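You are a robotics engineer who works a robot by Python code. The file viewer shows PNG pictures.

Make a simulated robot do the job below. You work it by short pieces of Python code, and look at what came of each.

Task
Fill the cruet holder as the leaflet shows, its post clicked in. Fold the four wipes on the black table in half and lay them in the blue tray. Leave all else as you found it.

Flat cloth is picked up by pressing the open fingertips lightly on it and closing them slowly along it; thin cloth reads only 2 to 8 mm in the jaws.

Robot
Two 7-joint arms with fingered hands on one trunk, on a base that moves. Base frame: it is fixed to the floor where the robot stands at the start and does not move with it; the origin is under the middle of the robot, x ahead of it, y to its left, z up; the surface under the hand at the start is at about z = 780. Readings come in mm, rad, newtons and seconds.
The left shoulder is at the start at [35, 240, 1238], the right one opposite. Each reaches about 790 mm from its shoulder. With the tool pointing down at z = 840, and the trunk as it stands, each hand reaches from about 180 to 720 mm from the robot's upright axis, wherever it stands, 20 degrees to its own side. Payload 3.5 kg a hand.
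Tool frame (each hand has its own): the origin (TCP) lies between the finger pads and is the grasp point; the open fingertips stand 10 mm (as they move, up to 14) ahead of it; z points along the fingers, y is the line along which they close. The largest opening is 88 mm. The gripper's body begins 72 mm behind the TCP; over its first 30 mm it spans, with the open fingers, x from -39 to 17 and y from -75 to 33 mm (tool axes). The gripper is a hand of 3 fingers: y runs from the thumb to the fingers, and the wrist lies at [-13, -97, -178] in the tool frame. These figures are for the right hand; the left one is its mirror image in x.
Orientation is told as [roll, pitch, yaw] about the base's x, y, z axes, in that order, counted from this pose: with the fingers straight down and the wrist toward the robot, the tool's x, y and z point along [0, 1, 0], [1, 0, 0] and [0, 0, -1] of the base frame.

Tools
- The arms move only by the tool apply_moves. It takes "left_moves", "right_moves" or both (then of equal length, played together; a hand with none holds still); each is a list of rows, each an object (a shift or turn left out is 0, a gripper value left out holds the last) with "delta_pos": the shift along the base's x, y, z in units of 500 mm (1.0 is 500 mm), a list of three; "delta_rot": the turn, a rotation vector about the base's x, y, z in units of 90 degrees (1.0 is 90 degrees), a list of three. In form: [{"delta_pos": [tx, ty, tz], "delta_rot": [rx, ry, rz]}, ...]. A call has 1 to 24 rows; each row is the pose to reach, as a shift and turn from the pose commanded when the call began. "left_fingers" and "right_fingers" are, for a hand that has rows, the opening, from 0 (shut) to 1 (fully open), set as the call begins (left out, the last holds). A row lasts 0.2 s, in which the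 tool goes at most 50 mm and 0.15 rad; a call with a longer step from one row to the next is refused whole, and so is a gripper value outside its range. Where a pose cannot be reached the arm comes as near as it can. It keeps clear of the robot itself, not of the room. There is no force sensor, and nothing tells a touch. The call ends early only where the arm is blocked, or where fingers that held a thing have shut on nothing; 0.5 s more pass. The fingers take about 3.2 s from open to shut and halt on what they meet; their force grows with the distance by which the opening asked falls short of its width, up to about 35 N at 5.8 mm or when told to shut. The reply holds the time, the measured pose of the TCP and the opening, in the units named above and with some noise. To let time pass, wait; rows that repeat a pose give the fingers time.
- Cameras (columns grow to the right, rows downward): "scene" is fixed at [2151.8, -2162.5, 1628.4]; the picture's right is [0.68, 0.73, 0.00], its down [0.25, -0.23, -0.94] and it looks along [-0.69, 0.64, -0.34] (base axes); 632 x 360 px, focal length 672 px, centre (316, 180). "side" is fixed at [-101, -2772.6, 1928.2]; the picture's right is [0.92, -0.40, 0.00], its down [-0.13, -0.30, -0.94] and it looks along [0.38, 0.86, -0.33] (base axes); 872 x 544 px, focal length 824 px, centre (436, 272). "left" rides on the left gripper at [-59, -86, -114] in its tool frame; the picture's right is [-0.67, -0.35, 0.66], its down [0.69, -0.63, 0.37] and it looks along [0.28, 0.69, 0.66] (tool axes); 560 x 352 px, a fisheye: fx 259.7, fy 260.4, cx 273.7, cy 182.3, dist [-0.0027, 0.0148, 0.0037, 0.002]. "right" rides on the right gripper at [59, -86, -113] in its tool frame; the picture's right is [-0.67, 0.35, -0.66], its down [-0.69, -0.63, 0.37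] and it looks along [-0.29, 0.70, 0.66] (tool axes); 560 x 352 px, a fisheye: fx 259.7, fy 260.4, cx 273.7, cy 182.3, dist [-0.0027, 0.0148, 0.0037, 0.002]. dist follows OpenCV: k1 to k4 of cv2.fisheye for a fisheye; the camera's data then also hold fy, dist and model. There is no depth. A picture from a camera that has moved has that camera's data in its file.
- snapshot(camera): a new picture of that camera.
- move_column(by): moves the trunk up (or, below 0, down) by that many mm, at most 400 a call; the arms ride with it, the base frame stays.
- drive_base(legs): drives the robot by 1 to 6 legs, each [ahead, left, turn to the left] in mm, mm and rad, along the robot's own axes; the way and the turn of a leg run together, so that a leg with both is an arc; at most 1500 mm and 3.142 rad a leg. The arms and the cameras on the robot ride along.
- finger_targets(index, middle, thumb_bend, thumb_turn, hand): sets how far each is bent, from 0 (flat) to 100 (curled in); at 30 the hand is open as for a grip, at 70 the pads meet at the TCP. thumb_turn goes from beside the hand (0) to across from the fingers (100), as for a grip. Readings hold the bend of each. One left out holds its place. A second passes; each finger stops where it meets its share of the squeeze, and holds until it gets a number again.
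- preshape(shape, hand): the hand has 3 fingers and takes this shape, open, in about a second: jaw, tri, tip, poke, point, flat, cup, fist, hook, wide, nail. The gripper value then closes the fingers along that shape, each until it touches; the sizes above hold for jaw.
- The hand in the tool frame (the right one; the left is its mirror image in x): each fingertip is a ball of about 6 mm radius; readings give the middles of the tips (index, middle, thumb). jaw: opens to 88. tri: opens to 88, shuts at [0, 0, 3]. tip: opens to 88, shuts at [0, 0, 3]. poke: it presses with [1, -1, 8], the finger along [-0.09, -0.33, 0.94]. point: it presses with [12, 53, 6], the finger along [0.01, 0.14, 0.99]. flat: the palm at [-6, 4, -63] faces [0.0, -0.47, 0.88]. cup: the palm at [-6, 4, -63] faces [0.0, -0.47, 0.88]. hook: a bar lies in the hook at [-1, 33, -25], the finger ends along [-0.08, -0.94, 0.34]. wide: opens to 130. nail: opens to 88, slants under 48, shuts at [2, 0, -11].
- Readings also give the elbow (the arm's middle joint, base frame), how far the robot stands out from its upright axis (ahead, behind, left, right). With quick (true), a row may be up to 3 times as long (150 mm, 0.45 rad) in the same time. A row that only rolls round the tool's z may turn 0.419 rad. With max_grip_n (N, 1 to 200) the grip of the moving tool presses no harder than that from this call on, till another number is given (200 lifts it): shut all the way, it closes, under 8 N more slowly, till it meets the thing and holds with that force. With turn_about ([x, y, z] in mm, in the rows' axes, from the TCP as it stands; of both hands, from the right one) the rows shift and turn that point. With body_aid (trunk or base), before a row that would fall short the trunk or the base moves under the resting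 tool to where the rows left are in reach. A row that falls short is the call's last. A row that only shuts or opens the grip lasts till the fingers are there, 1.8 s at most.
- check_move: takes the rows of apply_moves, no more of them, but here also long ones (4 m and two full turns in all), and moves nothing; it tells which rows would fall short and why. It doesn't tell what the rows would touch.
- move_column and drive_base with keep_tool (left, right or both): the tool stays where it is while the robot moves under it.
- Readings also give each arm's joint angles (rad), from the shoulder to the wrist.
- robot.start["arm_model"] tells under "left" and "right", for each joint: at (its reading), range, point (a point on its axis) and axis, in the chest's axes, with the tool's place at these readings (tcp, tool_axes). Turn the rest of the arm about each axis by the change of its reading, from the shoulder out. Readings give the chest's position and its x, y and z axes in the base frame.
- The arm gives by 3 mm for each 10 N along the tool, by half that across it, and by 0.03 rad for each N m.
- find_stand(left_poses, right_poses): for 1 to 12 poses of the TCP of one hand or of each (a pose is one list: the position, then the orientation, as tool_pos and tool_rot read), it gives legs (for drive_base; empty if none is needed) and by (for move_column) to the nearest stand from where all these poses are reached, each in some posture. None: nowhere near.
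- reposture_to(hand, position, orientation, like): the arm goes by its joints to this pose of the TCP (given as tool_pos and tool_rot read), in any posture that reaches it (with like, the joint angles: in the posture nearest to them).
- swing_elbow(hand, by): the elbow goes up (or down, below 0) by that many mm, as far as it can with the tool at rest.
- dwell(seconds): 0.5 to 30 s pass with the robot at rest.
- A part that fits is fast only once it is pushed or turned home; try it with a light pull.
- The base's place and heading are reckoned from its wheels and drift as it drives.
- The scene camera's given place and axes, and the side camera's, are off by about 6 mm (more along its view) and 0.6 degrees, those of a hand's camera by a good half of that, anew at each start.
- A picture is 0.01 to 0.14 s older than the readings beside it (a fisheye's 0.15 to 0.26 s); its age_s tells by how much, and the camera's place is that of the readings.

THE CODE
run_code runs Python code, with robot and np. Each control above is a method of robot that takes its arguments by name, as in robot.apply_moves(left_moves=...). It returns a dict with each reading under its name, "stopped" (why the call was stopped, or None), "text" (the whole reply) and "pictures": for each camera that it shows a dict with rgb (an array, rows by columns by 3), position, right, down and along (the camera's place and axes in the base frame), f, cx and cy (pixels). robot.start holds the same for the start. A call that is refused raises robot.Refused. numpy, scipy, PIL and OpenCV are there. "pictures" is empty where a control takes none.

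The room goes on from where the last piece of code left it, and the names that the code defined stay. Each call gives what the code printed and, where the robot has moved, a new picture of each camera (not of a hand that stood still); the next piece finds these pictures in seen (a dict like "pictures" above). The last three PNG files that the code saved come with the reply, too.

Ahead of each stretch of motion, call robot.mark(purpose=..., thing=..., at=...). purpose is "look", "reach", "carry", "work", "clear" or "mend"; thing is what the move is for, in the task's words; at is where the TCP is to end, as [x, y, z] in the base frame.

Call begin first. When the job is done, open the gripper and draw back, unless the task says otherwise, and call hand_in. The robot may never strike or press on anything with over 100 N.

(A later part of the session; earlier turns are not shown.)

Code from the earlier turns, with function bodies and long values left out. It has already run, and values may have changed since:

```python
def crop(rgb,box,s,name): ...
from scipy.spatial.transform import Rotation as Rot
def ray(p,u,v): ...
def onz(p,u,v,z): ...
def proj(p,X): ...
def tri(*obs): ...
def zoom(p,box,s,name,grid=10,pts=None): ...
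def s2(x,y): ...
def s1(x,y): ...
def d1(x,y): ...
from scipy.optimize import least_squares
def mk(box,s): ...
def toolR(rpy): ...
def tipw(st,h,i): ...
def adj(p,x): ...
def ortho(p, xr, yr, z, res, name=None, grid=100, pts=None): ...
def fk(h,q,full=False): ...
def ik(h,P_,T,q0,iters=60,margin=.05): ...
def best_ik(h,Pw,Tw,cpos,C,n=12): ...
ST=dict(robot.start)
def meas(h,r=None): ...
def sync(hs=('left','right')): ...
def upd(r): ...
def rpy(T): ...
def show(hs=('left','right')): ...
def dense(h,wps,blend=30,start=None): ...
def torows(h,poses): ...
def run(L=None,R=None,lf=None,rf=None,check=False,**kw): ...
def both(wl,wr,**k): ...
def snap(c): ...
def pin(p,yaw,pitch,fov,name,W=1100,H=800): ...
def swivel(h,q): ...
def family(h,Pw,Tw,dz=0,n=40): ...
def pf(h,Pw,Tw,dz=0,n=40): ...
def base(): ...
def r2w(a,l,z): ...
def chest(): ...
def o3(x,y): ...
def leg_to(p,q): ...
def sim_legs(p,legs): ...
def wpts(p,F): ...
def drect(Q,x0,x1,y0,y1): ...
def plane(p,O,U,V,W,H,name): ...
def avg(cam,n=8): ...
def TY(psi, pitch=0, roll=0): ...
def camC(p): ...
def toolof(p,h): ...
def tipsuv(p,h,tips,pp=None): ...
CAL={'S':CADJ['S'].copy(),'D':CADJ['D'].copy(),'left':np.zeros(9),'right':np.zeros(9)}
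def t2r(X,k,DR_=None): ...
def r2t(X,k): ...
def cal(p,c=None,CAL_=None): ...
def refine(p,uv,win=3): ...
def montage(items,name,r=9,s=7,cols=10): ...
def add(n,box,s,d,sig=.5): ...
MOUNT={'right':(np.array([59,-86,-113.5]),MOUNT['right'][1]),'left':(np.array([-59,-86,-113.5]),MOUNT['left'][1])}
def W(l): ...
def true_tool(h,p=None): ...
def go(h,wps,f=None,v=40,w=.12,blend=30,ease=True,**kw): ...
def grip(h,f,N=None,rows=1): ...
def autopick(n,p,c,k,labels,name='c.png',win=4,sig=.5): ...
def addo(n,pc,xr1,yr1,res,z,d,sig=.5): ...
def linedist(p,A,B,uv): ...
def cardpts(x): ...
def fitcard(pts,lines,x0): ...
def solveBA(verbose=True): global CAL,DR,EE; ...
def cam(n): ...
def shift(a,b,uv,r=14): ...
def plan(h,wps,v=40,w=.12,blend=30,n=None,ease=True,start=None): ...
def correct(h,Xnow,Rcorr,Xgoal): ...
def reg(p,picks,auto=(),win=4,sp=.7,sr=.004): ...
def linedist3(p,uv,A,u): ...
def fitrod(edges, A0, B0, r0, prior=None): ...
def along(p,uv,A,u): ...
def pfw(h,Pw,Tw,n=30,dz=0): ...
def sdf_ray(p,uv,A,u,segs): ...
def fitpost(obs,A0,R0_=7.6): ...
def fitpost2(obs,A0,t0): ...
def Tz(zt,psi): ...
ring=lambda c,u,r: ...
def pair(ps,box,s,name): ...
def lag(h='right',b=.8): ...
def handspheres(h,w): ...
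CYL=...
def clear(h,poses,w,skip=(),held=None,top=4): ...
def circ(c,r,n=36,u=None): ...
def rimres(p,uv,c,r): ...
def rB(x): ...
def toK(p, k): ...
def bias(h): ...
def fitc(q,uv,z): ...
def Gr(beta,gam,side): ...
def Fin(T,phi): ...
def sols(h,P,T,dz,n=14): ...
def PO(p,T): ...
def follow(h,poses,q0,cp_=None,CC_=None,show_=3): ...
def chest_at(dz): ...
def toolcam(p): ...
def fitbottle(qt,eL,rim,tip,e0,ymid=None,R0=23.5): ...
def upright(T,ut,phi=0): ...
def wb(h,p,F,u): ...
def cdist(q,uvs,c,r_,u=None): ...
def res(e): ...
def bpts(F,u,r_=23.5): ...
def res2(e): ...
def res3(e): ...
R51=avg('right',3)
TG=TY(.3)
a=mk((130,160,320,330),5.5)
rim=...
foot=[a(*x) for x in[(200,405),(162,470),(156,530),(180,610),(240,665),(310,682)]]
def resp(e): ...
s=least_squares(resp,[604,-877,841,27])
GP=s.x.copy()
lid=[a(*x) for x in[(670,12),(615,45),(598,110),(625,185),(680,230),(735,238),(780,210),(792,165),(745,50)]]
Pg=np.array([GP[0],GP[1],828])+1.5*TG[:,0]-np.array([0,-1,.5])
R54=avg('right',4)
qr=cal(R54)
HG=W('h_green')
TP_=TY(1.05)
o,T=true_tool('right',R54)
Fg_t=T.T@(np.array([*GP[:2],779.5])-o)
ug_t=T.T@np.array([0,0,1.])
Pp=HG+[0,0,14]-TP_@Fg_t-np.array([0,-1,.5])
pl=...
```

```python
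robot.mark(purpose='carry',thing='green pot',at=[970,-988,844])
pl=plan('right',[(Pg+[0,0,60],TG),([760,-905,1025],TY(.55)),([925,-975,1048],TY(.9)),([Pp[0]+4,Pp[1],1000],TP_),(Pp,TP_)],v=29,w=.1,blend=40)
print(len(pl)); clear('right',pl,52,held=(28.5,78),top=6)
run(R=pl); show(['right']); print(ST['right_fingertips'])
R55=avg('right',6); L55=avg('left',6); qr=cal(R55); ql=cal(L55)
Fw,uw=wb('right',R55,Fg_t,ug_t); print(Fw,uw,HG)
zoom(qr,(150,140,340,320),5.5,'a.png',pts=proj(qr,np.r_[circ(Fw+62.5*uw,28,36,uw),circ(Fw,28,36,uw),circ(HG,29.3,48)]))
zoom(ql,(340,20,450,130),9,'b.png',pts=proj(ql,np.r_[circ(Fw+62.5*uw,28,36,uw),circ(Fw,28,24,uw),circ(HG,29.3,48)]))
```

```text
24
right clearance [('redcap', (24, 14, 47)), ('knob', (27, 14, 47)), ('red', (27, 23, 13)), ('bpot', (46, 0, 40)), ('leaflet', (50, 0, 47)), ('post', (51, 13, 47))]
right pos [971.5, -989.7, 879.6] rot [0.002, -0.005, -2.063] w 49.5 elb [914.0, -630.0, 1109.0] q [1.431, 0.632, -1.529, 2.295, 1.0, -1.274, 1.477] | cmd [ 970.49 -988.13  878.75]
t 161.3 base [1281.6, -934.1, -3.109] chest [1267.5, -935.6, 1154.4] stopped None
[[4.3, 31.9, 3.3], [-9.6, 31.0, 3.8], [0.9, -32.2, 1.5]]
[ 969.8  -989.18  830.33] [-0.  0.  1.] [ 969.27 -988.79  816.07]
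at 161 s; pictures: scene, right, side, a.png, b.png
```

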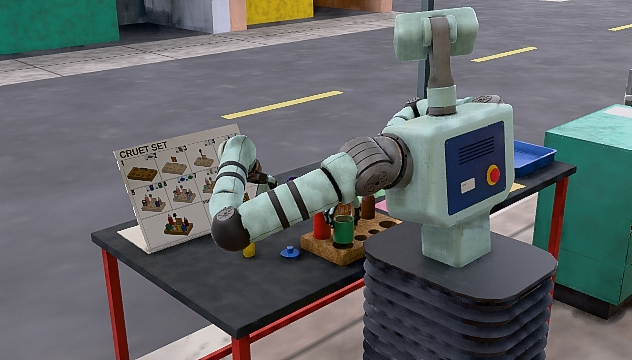

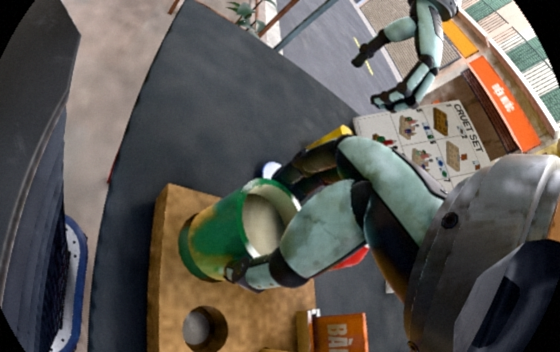

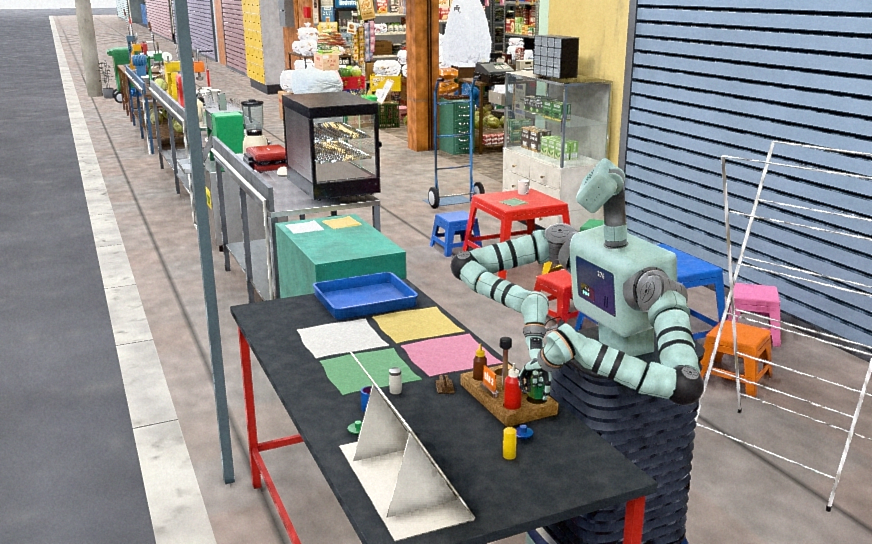

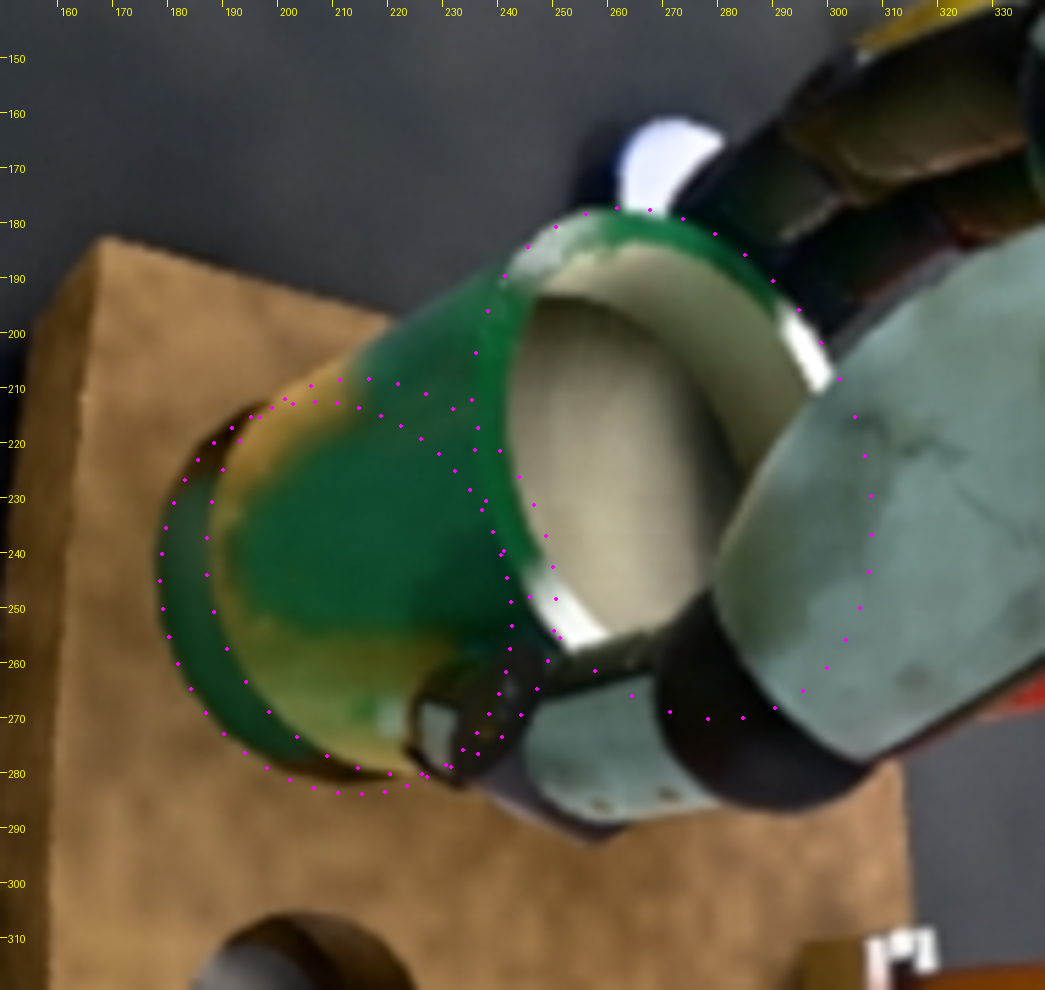

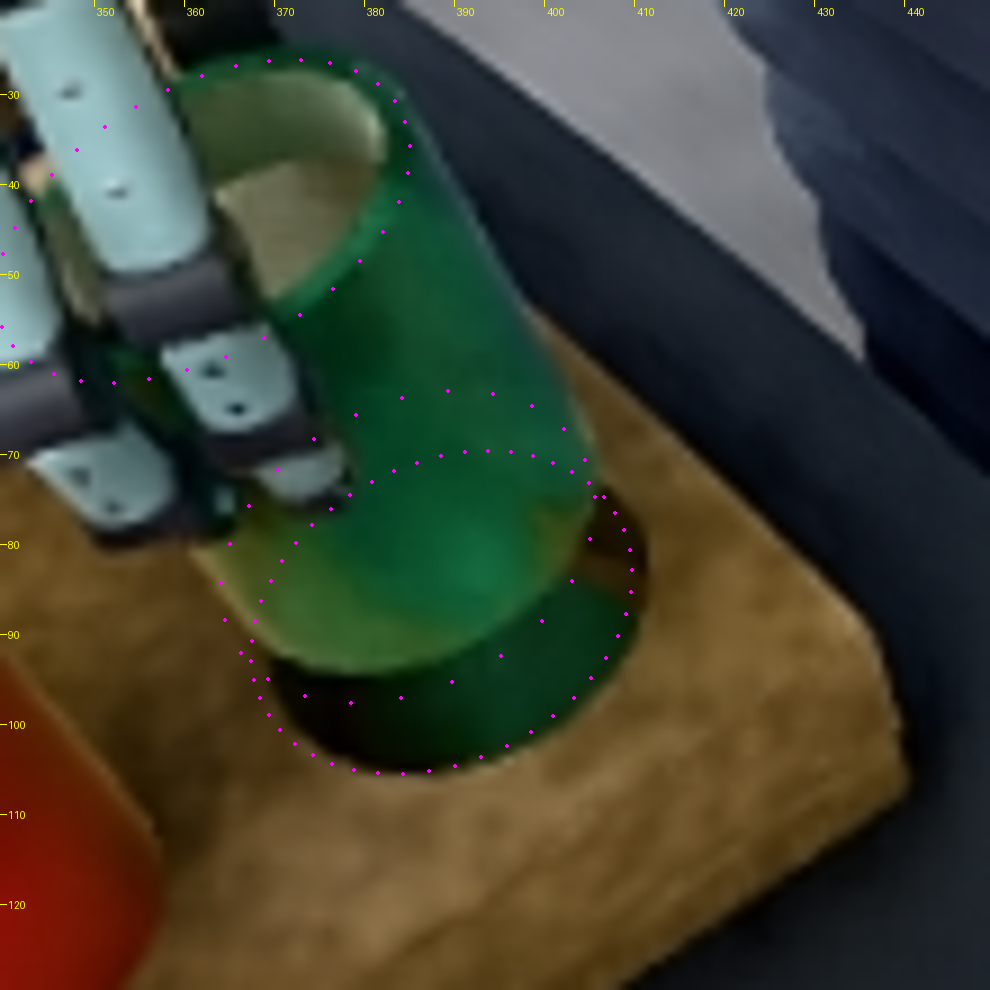

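```python
def fitins(views,Hc,Rh,Rp,hp,F0,ch=.5,sR=.6,tiltp=.03):
    n=len(views)
    def res(e):
        F=e[:3];u=np.array([e[3],e[4],1]);u/=np.linalg.norm(u);rp,rh,h_=e[5:8];o=[]
        for i,v in enumerate(views):
            x=e[8+6*i:14+6*i]; q=adj(v['q'],x); sg=v.get('s',.5)
            if v.get('hole'): o.append(cdist(q,v['hole'],Hc,rh)/sg)
            if v.get('foot'): o.append(cdist(q,v['foot'],F,rp-ch,u)/sg/1.3)
            if v.get('rim'): o.append(cdist(q,v['rim'],F+h_*u,rp,u)/sg)
            if v.get('edge'):
                dd=np.linalg.norm(F-q['position'])/q['f']; o.append([(abs(linedist3(q,x_,F,u))-rp)/sg/dd for x_ in v['edge']])
            for X,uv in v.get('pts',[]): o.append((proj(q,X)-uv)/1.)
            for X,r_,uvs in v.get('circ',[]): o.append(cdist(q,uvs,X,r_)/sg/1.5)
            o.append(x[:3]/1.2); o.append(x[3:]/.005)
        o.append([(rp-Rp)/sR,(rh-Rh)/sR,(h_-hp)/1.,(F[2]-F0[2])/1.5,e[3]/tiltp,e[4]/tiltp])
        return np.concatenate(o)
    s=least_squares(res,np.r_[F0,0,0,Rp,Rh,hp,np.zeros(6*n)],x_scale=[1,1,1,.01,.01,1,1,1]+[1,1,1,.003,.003,.003]*n,loss='soft_l1'); e=s.x
    sd=np.sqrt(np.diag(np.linalg.inv(s.jac.T@s.jac)))
    print('foot',e[:3],'+-',sd[:3],'tilt',e[3:5]*1000,'Rp,Rh,h',e[5:8],'to go',Hc-e[:3],'rms',np.sqrt(np.mean(s.fun**2)).round(2),'max',np.abs(s.fun).max().round(1))
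    for i in range(n): print('  cam',e[8+6*i:11+6*i],e[11+6*i:14+6*i]*1000)
    u=np.array([e[3],e[4],1]); return e[:3].copy(),u/np.linalg.norm(u),e
a=mk((150,140,340,320),5.5); b=mk((340,20,450,130),9)
A=lambda f,L:[f(*x) for x in L]
vr=dict(q=qr,hole=A(a,[(255,402),(200,440),(165,505),(156,570),(175,660),(230,735),(310,778),(380,780)]),foot=A(a,[(250,425),(215,490),(210,570),(240,665),(300,735),(370,768)]),
  edge=A(a,[(330,365),(420,312),(490,268)]),rim=A(a,[(600,207),(530,240),(690,220),(800,310),(474,420),(500,550)]),s=.6)
vl=dict(q=ql,hole=A(b,[(272,665),(300,730),(370,768),(450,768),(540,725),(610,660),(646,590),(640,525),(610,485)]),foot=A(b,[(290,663),(370,673),(460,652),(540,595),(590,525)]),
  edge=A(b,[(410,108),(510,280),(595,450),(195,555),(250,635)]),rim=A(b,[(320,47),(385,72),(240,55)]))
F,u,e=fitins([vr,vl],HG,29.3,27.8,62,Fw)
```

```text
foot [ 970.12 -987.52  832.16] +- [0.37 0.42 0.74] tilt [-6.02  2.62] Rp,Rh,h [27.8  29.22 61.48] to go [ -0.84  -1.27 -16.09] rms 0.49 max 1.2
  cam [-0.91  0.75 -0.49] [ 2.24  1.11 -1.75]
  cam [-0.55 -0.26  0.36] [1.44 4.45 2.19]
at 161 s; pictures: none, as the robot has not moved
```

```python
def insert(h,F,u,Hc,b,rot=True,depth=20.8,mid=7):
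    Rc=Rot.align_vectors([[0,0,1.]],[u])[0].as_matrix() if rot else np.eye(3)
    P1,T1=correct(h,F,Rc,Hc+[0,0,4])
    go(h,[(P1+[0,0,3],T1),(P1-[0,0,4+mid],T1)],v=5,blend=2)
    l=lag(h,b); print('lag',l,'w',ST[h+'_width'])
    return l,P1-[0,0,4+depth],T1
b0=lag('right',0); print(b0)
l,Pend,T1=insert('right',F,u,HG,b0,rot=False)
R56=avg('right',2); L56=avg('left',2)
q1=toolcam(R55)
dd=np.abs(R56['rgb'][175:215,235:285].astype(float)-R55['rgb'][175:215,235:285]).mean(); print('rim change',dd)
pair([R55,R56],(160,160,320,300),3.5,'a.png'); zoom(L56,(340,20,450,130),7,'b.png')
```

```text
0.8
lag 0.3 w 49.5
rim change 10.9955
at 163 s; pictures: scene, right, side, a.png, b.png
```

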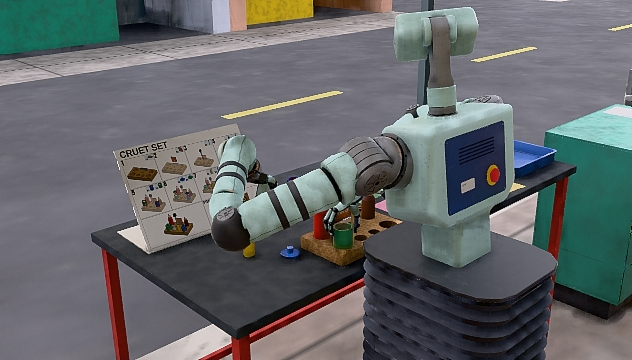

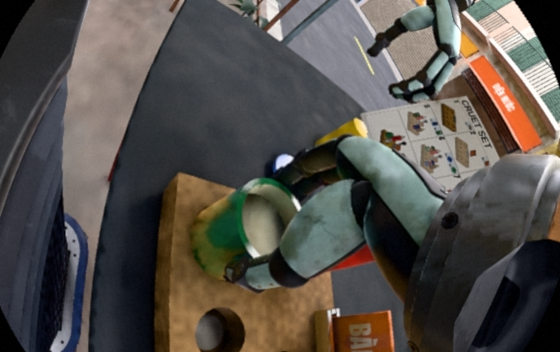

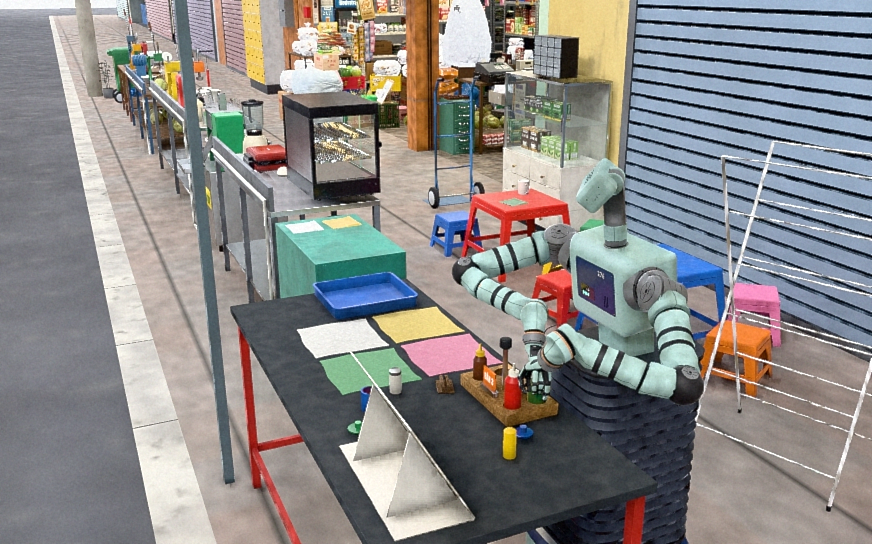

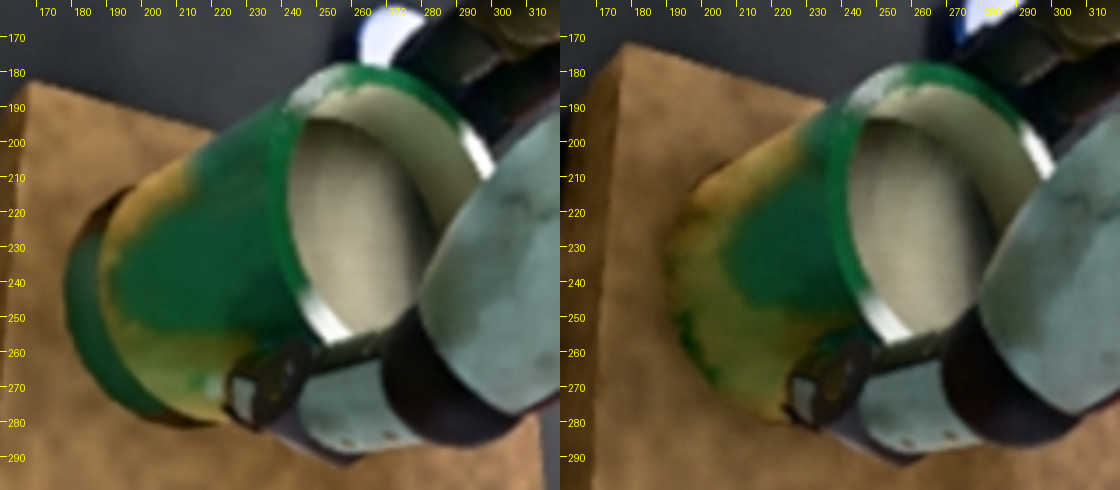

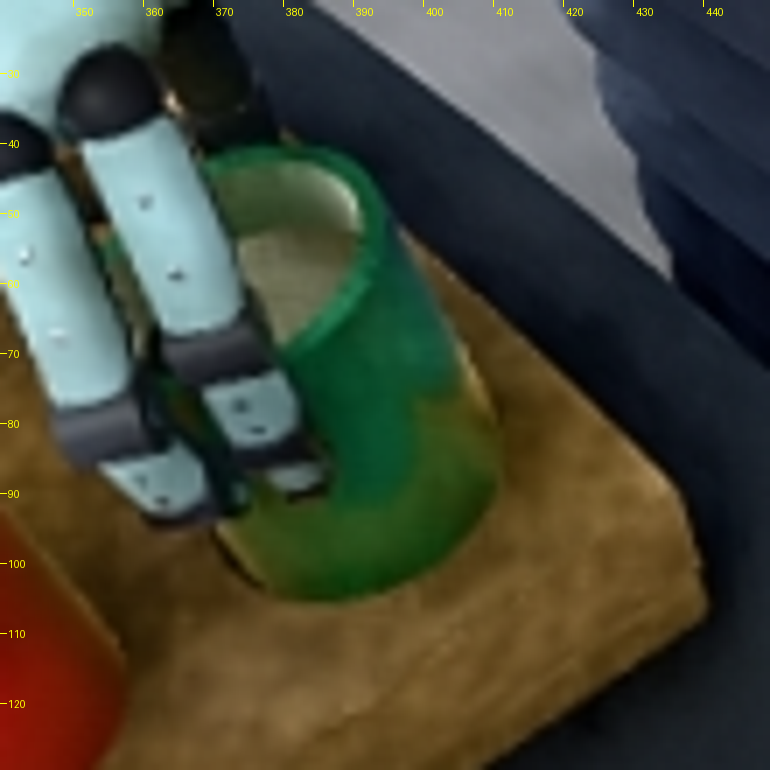

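```python
go('right',[(Pend,T1)],v=5); print('lag',lag('right',b0)); show(['right'])
robot.mark(purpose='clear',thing='green pot',at=[970,-989,930])
grip('right',.82)
CYL['gpot']=(HG[:2].copy(),28,795,858)
BP=np.array([540.4,-800.2,841.5])
for pit in(0,.08,.15):
    TB=TY(.12,pit)
    pl=plan('right',[(Pend+[0,0,110],T1),([950,-930,1030],TY(.95)),([760,-850,1010],TY(.5)),(BP+[5,0,70],TB),(BP-[0,0,13.5],TB)],v=40,w=.12,blend=40)
    print(pit); clear('right',pl,72); run(R=pl,check=True)
```

```text
lag 0.5
right pos [970.8, -990.0, 843.2] rot [0.002, -0.005, -2.063] w 49.7 elb [922.0, -629.0, 1078.0] q [1.34, 0.604, -1.571, 2.234, 0.887, -1.239, 1.442] | cmd [ 969.65 -989.41  841.86]
t 164.1 base [1281.6, -934.1, -3.109] chest [1267.5, -935.6, 1154.4] stopped None
0
right clearance [('gpot', (8, 0, 18)), ('bpot', (9, 19, 19)), ('knob', (25, 0, 35)), ('red', (26, 0, 14))]
every row is in reach
right fingertips at the last pose, as now bent (base frame): [[500.0, -813.0, 825.0], [498.0, -799.0, 826.0], [584.0, -795.0, 825.0]]
0.08
right clearance [('gpot', (8, 0, 18)), ('bpot', (9, 19, 18)), ('knob', (25, 0, 35)), ('red', (26, 0, 14))]
every row is in reach
right fingertips at the last pose, as now bent (base frame): [[500.0, -813.0, 828.0], [498.0, -799.0, 829.0], [583.0, -795.0, 822.0]]
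0.15
right clearance [('bpot', (8, 18, 18)), ('gpot', (8, 0, 18)), ('knob', (25, 0, 35)), ('red', (26, 0, 14))]
every row is in reach
right fingertips at the last pose, as now bent (base frame): [[500.0, -813.0, 831.0], [498.0, -799.0, 832.0], [583.0, -795.0, 819.0]]
at 165 s; pictures: scene, right, side
```

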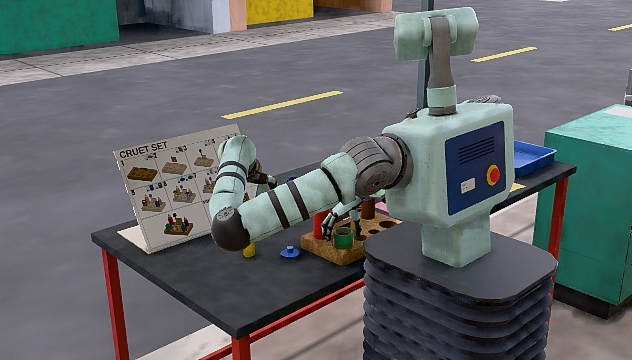

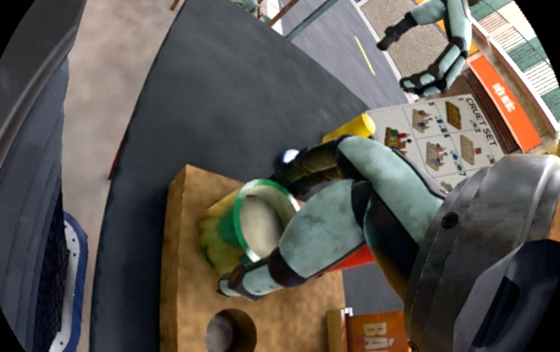

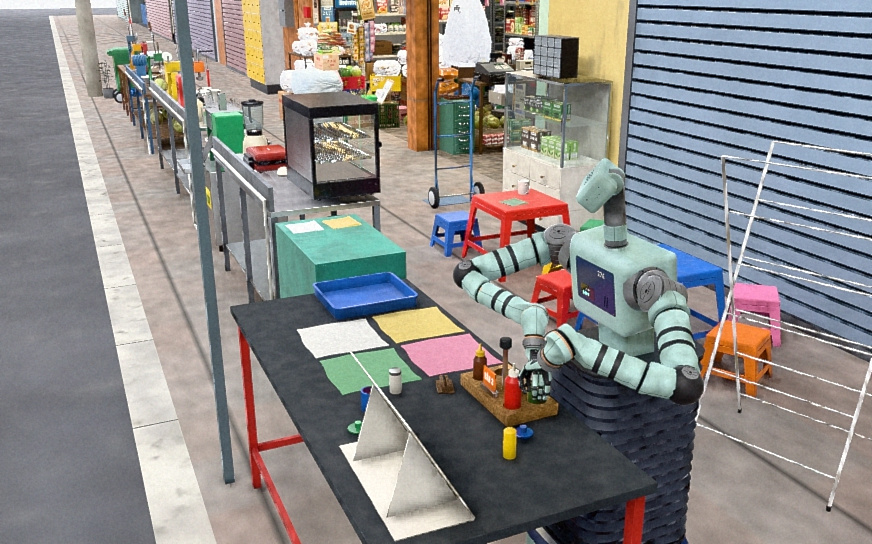

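```python
TB=TY(.14,.06)
pl=plan('right',[(Pend+[0,0,120],T1),([950,-925,1040],TY(.95)),([760,-850,1010],TY(.5)),(BP+[12,0,105],TB),(BP+[0,0,52],TB)],v=38,w=.12,blend=40)
clear('right',pl,72,top=7); q=follow('right',pl+[(BP-[0,0,13.5],TB)],ST['right_joint angles'],show_=6)
robot.mark(purpose='reach',thing='blue pot',at=[540,-800,828])
run(R=pl); show(['right'])
R57=avg('right',5); qr=cal(R57)
zoom(qr,(130,130,330,320),5,'a.png',pts=proj(qr,np.r_[circ(BP,25.5,36),circ([*BP[:2],780],25.5,36)]))
```

```text
right clearance [('gpot', (7, 0, 18)), ('knob', (24, 0, 35)), ('red', (25, 0, 14)), ('redcap', (29, 0, 31)), ('bpot', (42, 19, 18)), ('post', (48, 0, 35)), ('salt', (72, 19, 18))]
0 [ 1.39  0.62 -1.55  2.25  0.96 -1.24  1.44] 0.0 0.0 dq 0.07 sw 95 [ 917. -630. 1097.]
6 [ 1.73  1.08 -1.3   2.38  1.58 -1.22  1.31] 0.0 0.0 dq 0.07 sw 104 [ 956. -541. 1239.]
12 [ 1.59  1.02 -1.36  1.75  1.49 -1.13  1.14] 0.0 0.0 dq 0.13 sw 99 [ 946. -545. 1198.]
18 [ 1.48  0.55 -1.34  0.72  1.48 -0.85  0.71] 0.1 0.0 dq 0.09 sw 94 [ 906. -661. 1121.]
20 [ 1.4   0.37 -1.31  0.43  1.5  -0.7   0.49] 0.1 0.0 dq 0.28 sw 92 [ 912. -702. 1080.]
right pos [540.5, -801.1, 894.4] rot [-0.002, -0.063, -2.971] w 72.9 elb [907.0, -654.0, 1121.0] q [1.482, 0.565, -1.347, 0.766, 1.452, -0.859, 0.752] | cmd [ 540.4 -800.2  893.5]
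t 169.9 base [1281.6, -934.1, -3.109] chest [1266.5, -935.4, 1153.8] stopped None
at 170 s; pictures: scene, right, side, a.png
```

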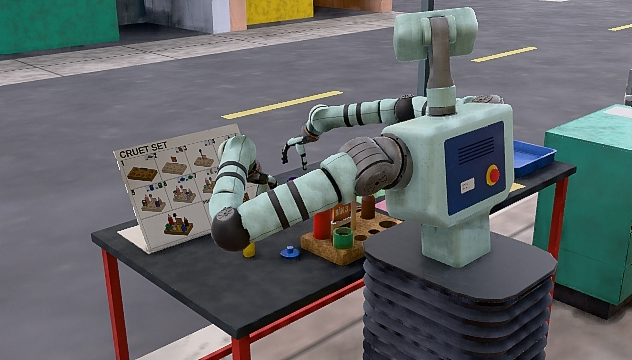

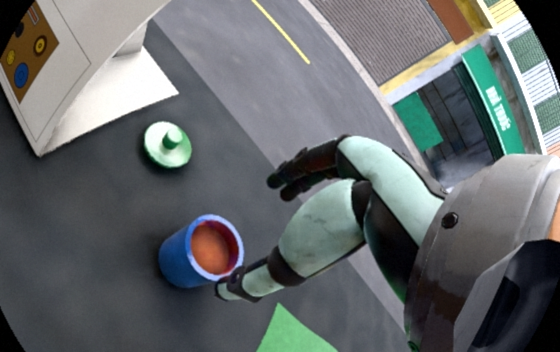

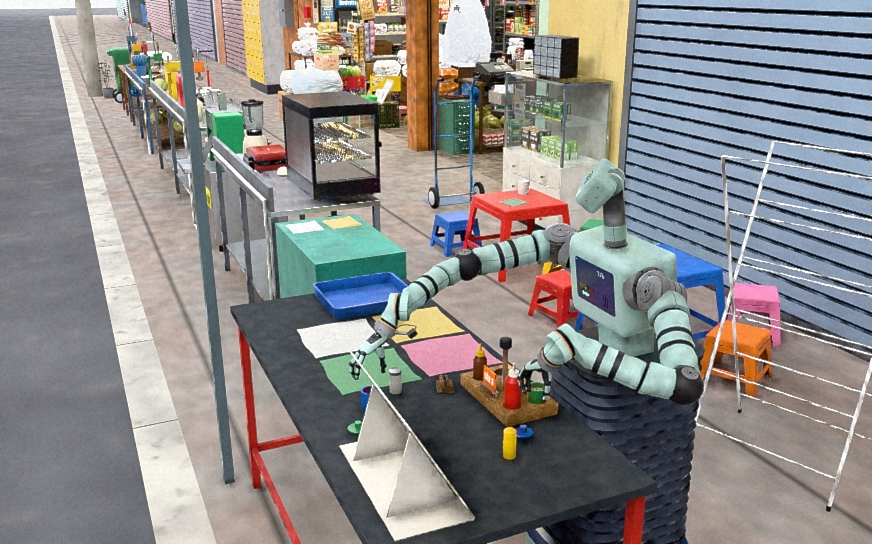

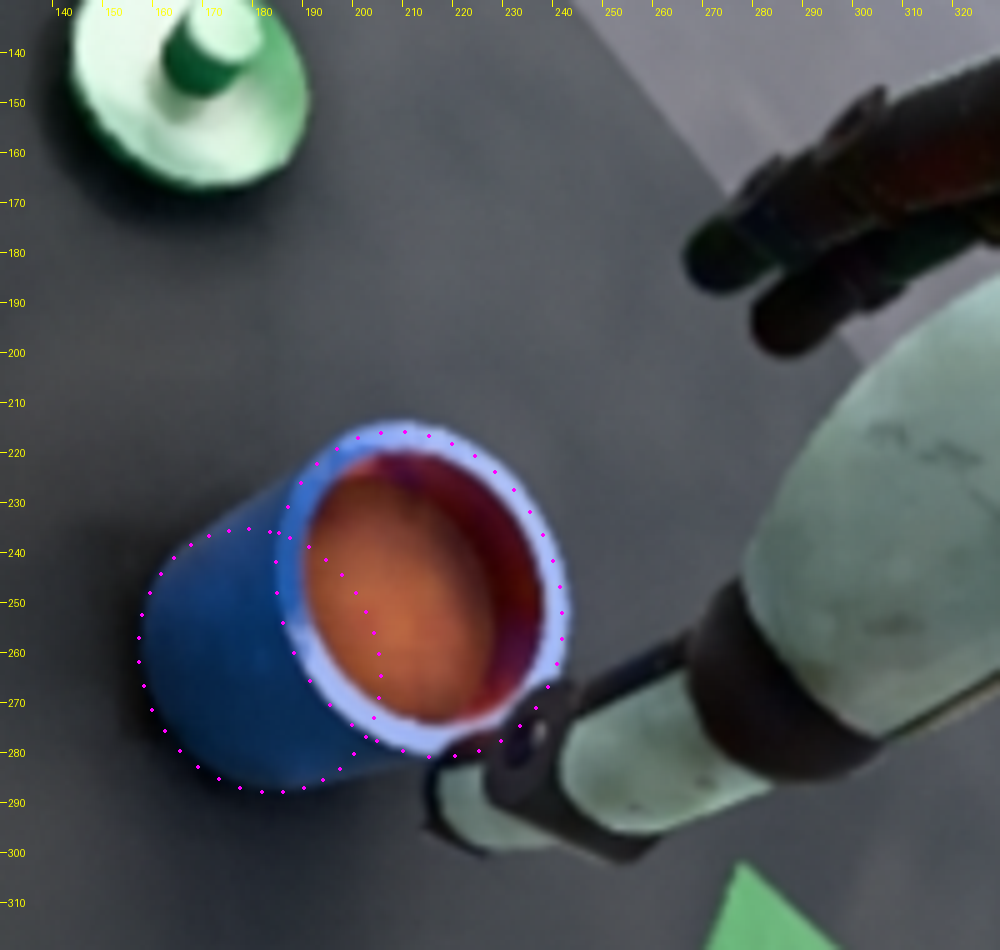

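```python
a=mk((130,130,330,320),5)
rim=A(a,[(400,419),(480,447),(545,520),(571,610),(560,675),(430,757),(350,725),(295,650),(276,560),(295,485),(340,437)])
foot=A(a,[(180,550),(147,600),(139,650),(160,725),(210,775),(280,791)])
def resp(e): return np.r_[cdist(qr,rim,[e[0],e[1],e[2]],e[3]),cdist(qr,foot,[e[0],e[1],780],e[3]-.3)]
s=least_squares(resp,[*BP,26]); print(s.x,np.round(s.fun,1)); BP=s.x[:3].copy(); RB=s.x[3]
bR=bias('right'); print(bR)
zoom(qr,(135,110,205,180),12,'b.png')
Pb=np.array([BP[0],BP[1],828])+1.5*TB[:,0]-np.array([-.6,.5,.8])
go('right',[(Pb,TB)],v=20)
grip('right',0,N=6); show(['right']); print(ST['right_fingertips'],ST['right_bend'])
R58=avg('right',4); qr=cal(R58)
zoom(qr,(150,140,340,320),5.5,'a.png',pts=proj(qr,np.r_[circ(BP,RB-.5,36),circ([*BP[:2],780],RB-.5,36)]))
```

```text
[ 539.65 -800.31  842.18   26.34] [ 0.6 -0.  -0.2  0.  -0.2 -0.   0.5 -0.2 -0.2 -0.1  0.2 -0.3 -0.4 -0.2  0.3  0.3 -0.2]
[-0.55 -0.25  0.88]
right pos [541.6, -803.2, 828.2] rot [-0.002, -0.063, -2.969] w 46.7 elb [912.0, -685.0, 1082.0] q [1.395, 0.429, -1.328, 0.555, 1.419, -0.719, 0.611] | cmd [ 540.5  -802.29  827.2 ]
t 173.9 base [1281.6, -934.1, -3.109] chest [1266.6, -935.4, 1153.8] stopped None
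[[5.7, 28.6, 3.3], [-8.7, 30.1, 4.7], [-0.5, -30.2, 2.4]] [49.0, 48.0, 48.0, 100.0]
at 174 s; pictures: scene, right, side, b.png, a.png
```

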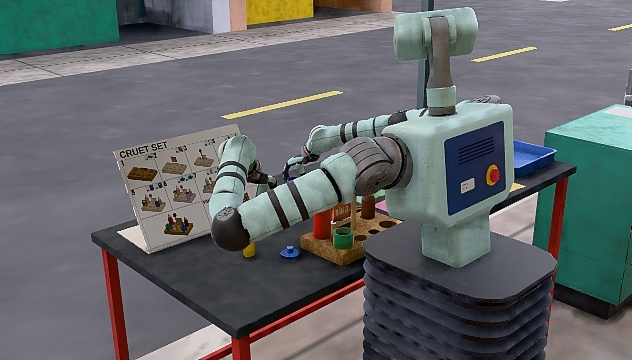

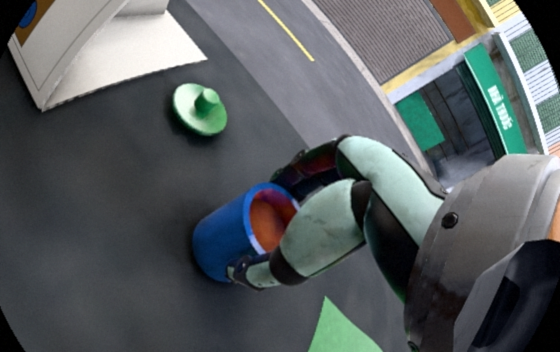

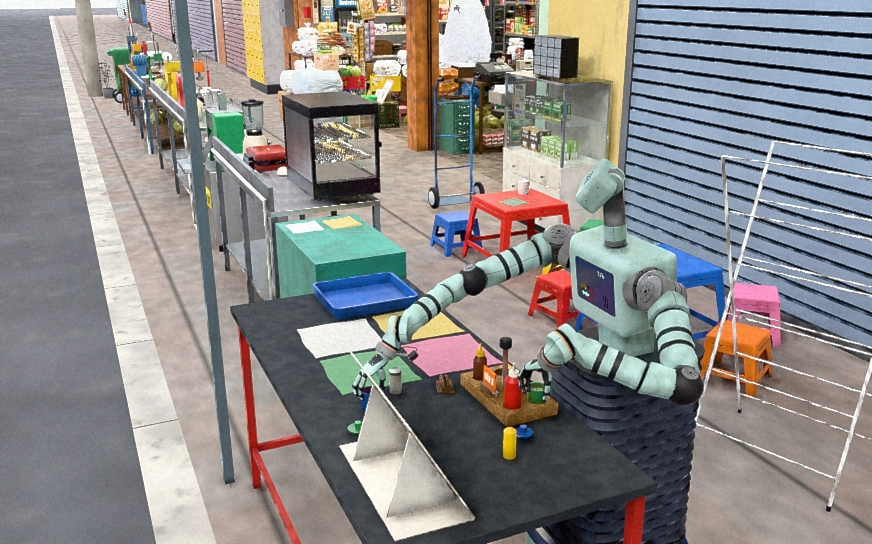

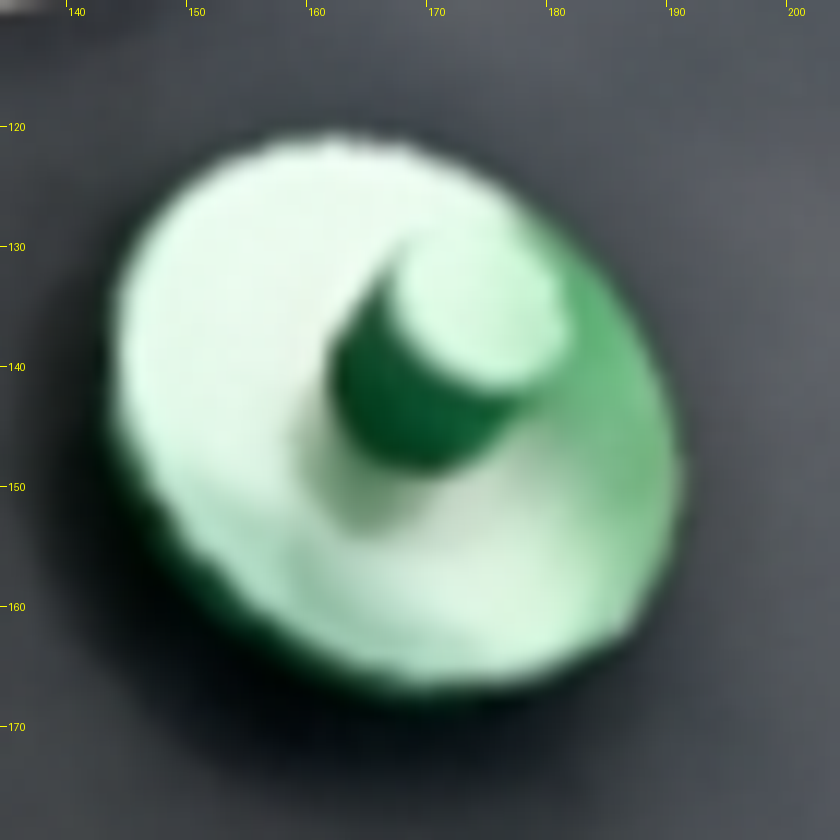

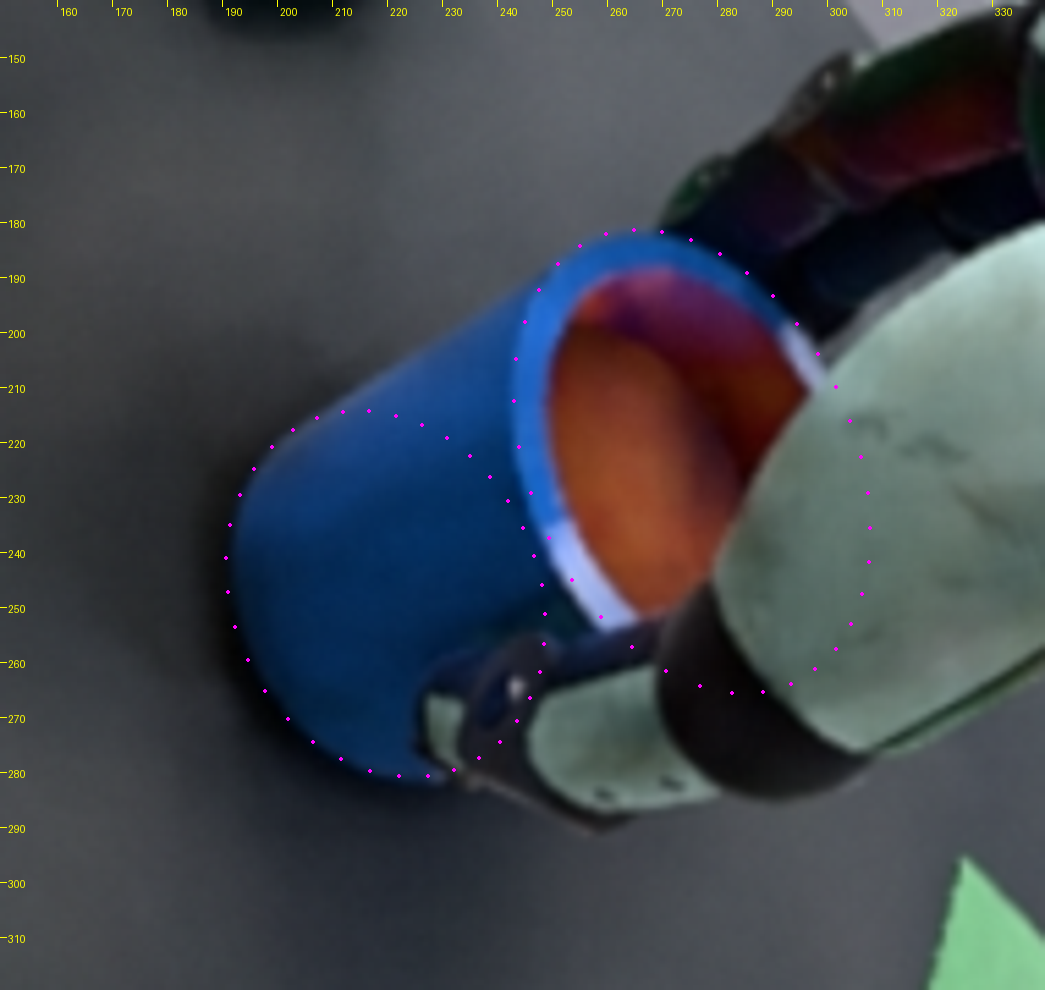

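```python
del CYL['bpot']
HB=W('h_blue')+[.3,.4,0]
o,T=true_tool('right',R58); Fb_t=T.T@(np.array([*BP[:2],780.3])+[0.3,.3,0]-o); ub_t=T.T@np.array([0,0,1.]); print(Fb_t,ub_t,HB)
TP_=TY(1.55,.06); Pp=HB+[0,0,13]-TP_@Fb_t-np.array([0,-.3,.6])
pl=plan('right',[(Pb+[5,0,65],TB),([660,-765,950],TY(.5,.06)),([880,-690,945],TY(1.25,.06)),([965,-725,925],TY(1.5,.06)),([Pp[0]+2,Pp[1],905],TP_),(Pp,TP_)],v=24,w=.09,blend=45)
print(len(pl),Pp); clear('right',pl,47,held=(26.5,70),top=6); follow('right',pl,ST['right_joint angles'],show_=5); run(R=pl,check=True)
```

```text
[-2.8  -2.35 47.83] [-0.    0.06 -1.  ] [ 961.29 -799.55  816.24]
28 [ 964.08 -798.7   876.53]
right clearance [('salt', (24, 6, 46)), ('brown', (35, 26, 46)), ('browncap', (38, 27, 31)), ('knob', (45, 25, 14)), ('post', (54, 27, 14)), ('card', (84, 27, 13))]
0 [ 1.41  0.43 -1.31  0.53  1.45 -0.74  0.58] 0.0 0.0 dq 0.03 sw 92 [ 910. -688. 1088.]
5 [ 1.43  0.87 -1.32  1.28  1.45 -0.89  0.76] 0.0 0.0 dq 0.13 sw 95 [ 932. -567. 1142.]
10 [ 1.33  1.24 -1.26  1.75  1.67 -0.82  0.4 ] 0.0 0.0 dq 0.11 sw 97 [ 997. -480. 1167.]
15 [ 1.14  1.53 -1.16  2.03  2.06 -0.77 -0.24] 0.0 0.0 dq 0.14 sw 100 [1074. -429. 1186.]
20 [ 0.97  1.71 -1.11  2.3   2.28 -0.77 -0.69] 0.0 0.0 dq 0.06 sw 105 [1124. -413. 1206.]
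25 [ 1.02  1.4  -1.22  2.38  1.79 -0.76 -0.3 ] 0.0 0.0 dq 0.1 sw 99 [1057. -437. 1143.]
27 [ 0.99  1.38 -1.24  2.36  1.76 -0.75 -0.31] 0.0 0.0 dq 0.01 sw 99 [1056. -438. 1134.]
every row is in reach
right fingertips at the last pose, as now bent (base frame): [[970.0, -829.0, 876.0], [956.0, -830.0, 875.0], [965.0, -770.0, 872.0]]
at 174 s; pictures: scene, side
```

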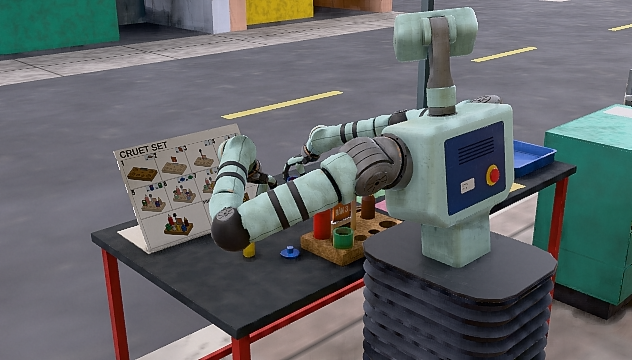

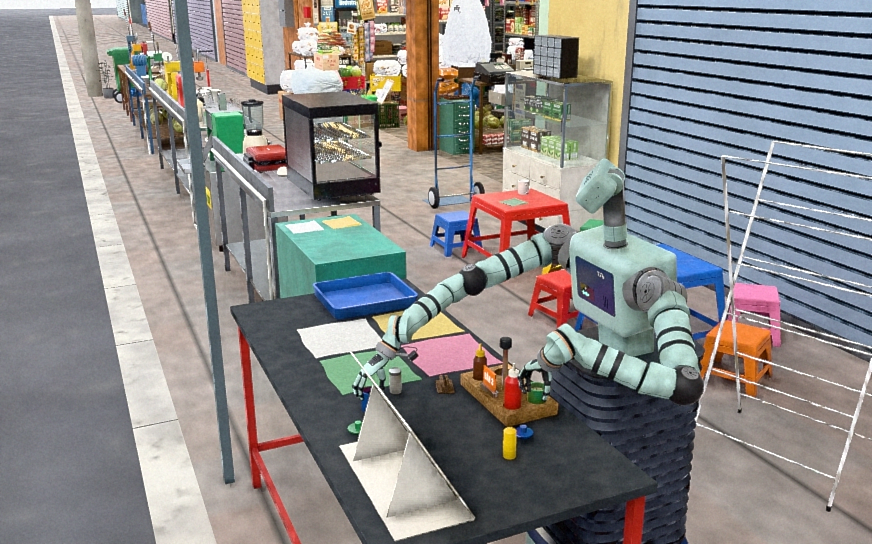

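```python
robot.mark(purpose='carry',thing='blue pot',at=[964,-799,843])
pl=plan('right',[(Pb+[5,0,70],TB),([660,-768,955],TY(.5,.06)),([880,-692,945],TY(1.25,.06)),([965,-728,925],TY(1.5,.06)),([Pp[0]+2,Pp[1],905],TP_),(Pp,TP_)],v=24,w=.09,blend=45,n=24)
run(R=pl); show(['right']); print(ST['right_fingertips'])
R59=avg('right',6); L59=avg('left',8); qr=cal(R59); ql=cal(L59)
Fw,uw=wb('right',R59,Fb_t,ub_t); print(Fw,uw,HB)
zoom(qr,(150,140,340,320),5.5,'a.png',pts=proj(qr,np.r_[circ(Fw+61.5*uw,25.8,24,uw),circ(Fw,25.8,24,uw),circ(HB,27.2,24)]))
zoom(ql,(295,0,375,65),12,'b.png',pts=proj(ql,np.r_[circ(Fw+61.5*uw,25.8,18,uw),circ(Fw,25.8,18,uw),circ(HB,27.2,18)]))
```

```text
right pos [965.0, -799.3, 877.7] rot [0.0, -0.065, -1.562] w 45.8 elb [1054.0, -437.0, 1140.0] q [1.042, 1.393, -1.281, 2.377, 1.745, -0.719, -0.295] | cmd [ 964.08 -798.7   876.53]
t 179.6 base [1281.6, -934.1, -3.109] chest [1267.6, -934.5, 1153.4] stopped None
[[5.7, 28.6, 3.3], [-8.6, 30.7, 3.3], [-0.2, -29.5, 2.5]]
[ 961.96 -799.66  829.88] [-0.  0.  1.] [ 961.29 -799.55  816.24]
at 180 s; pictures: scene, right, side, a.png, b.png
```

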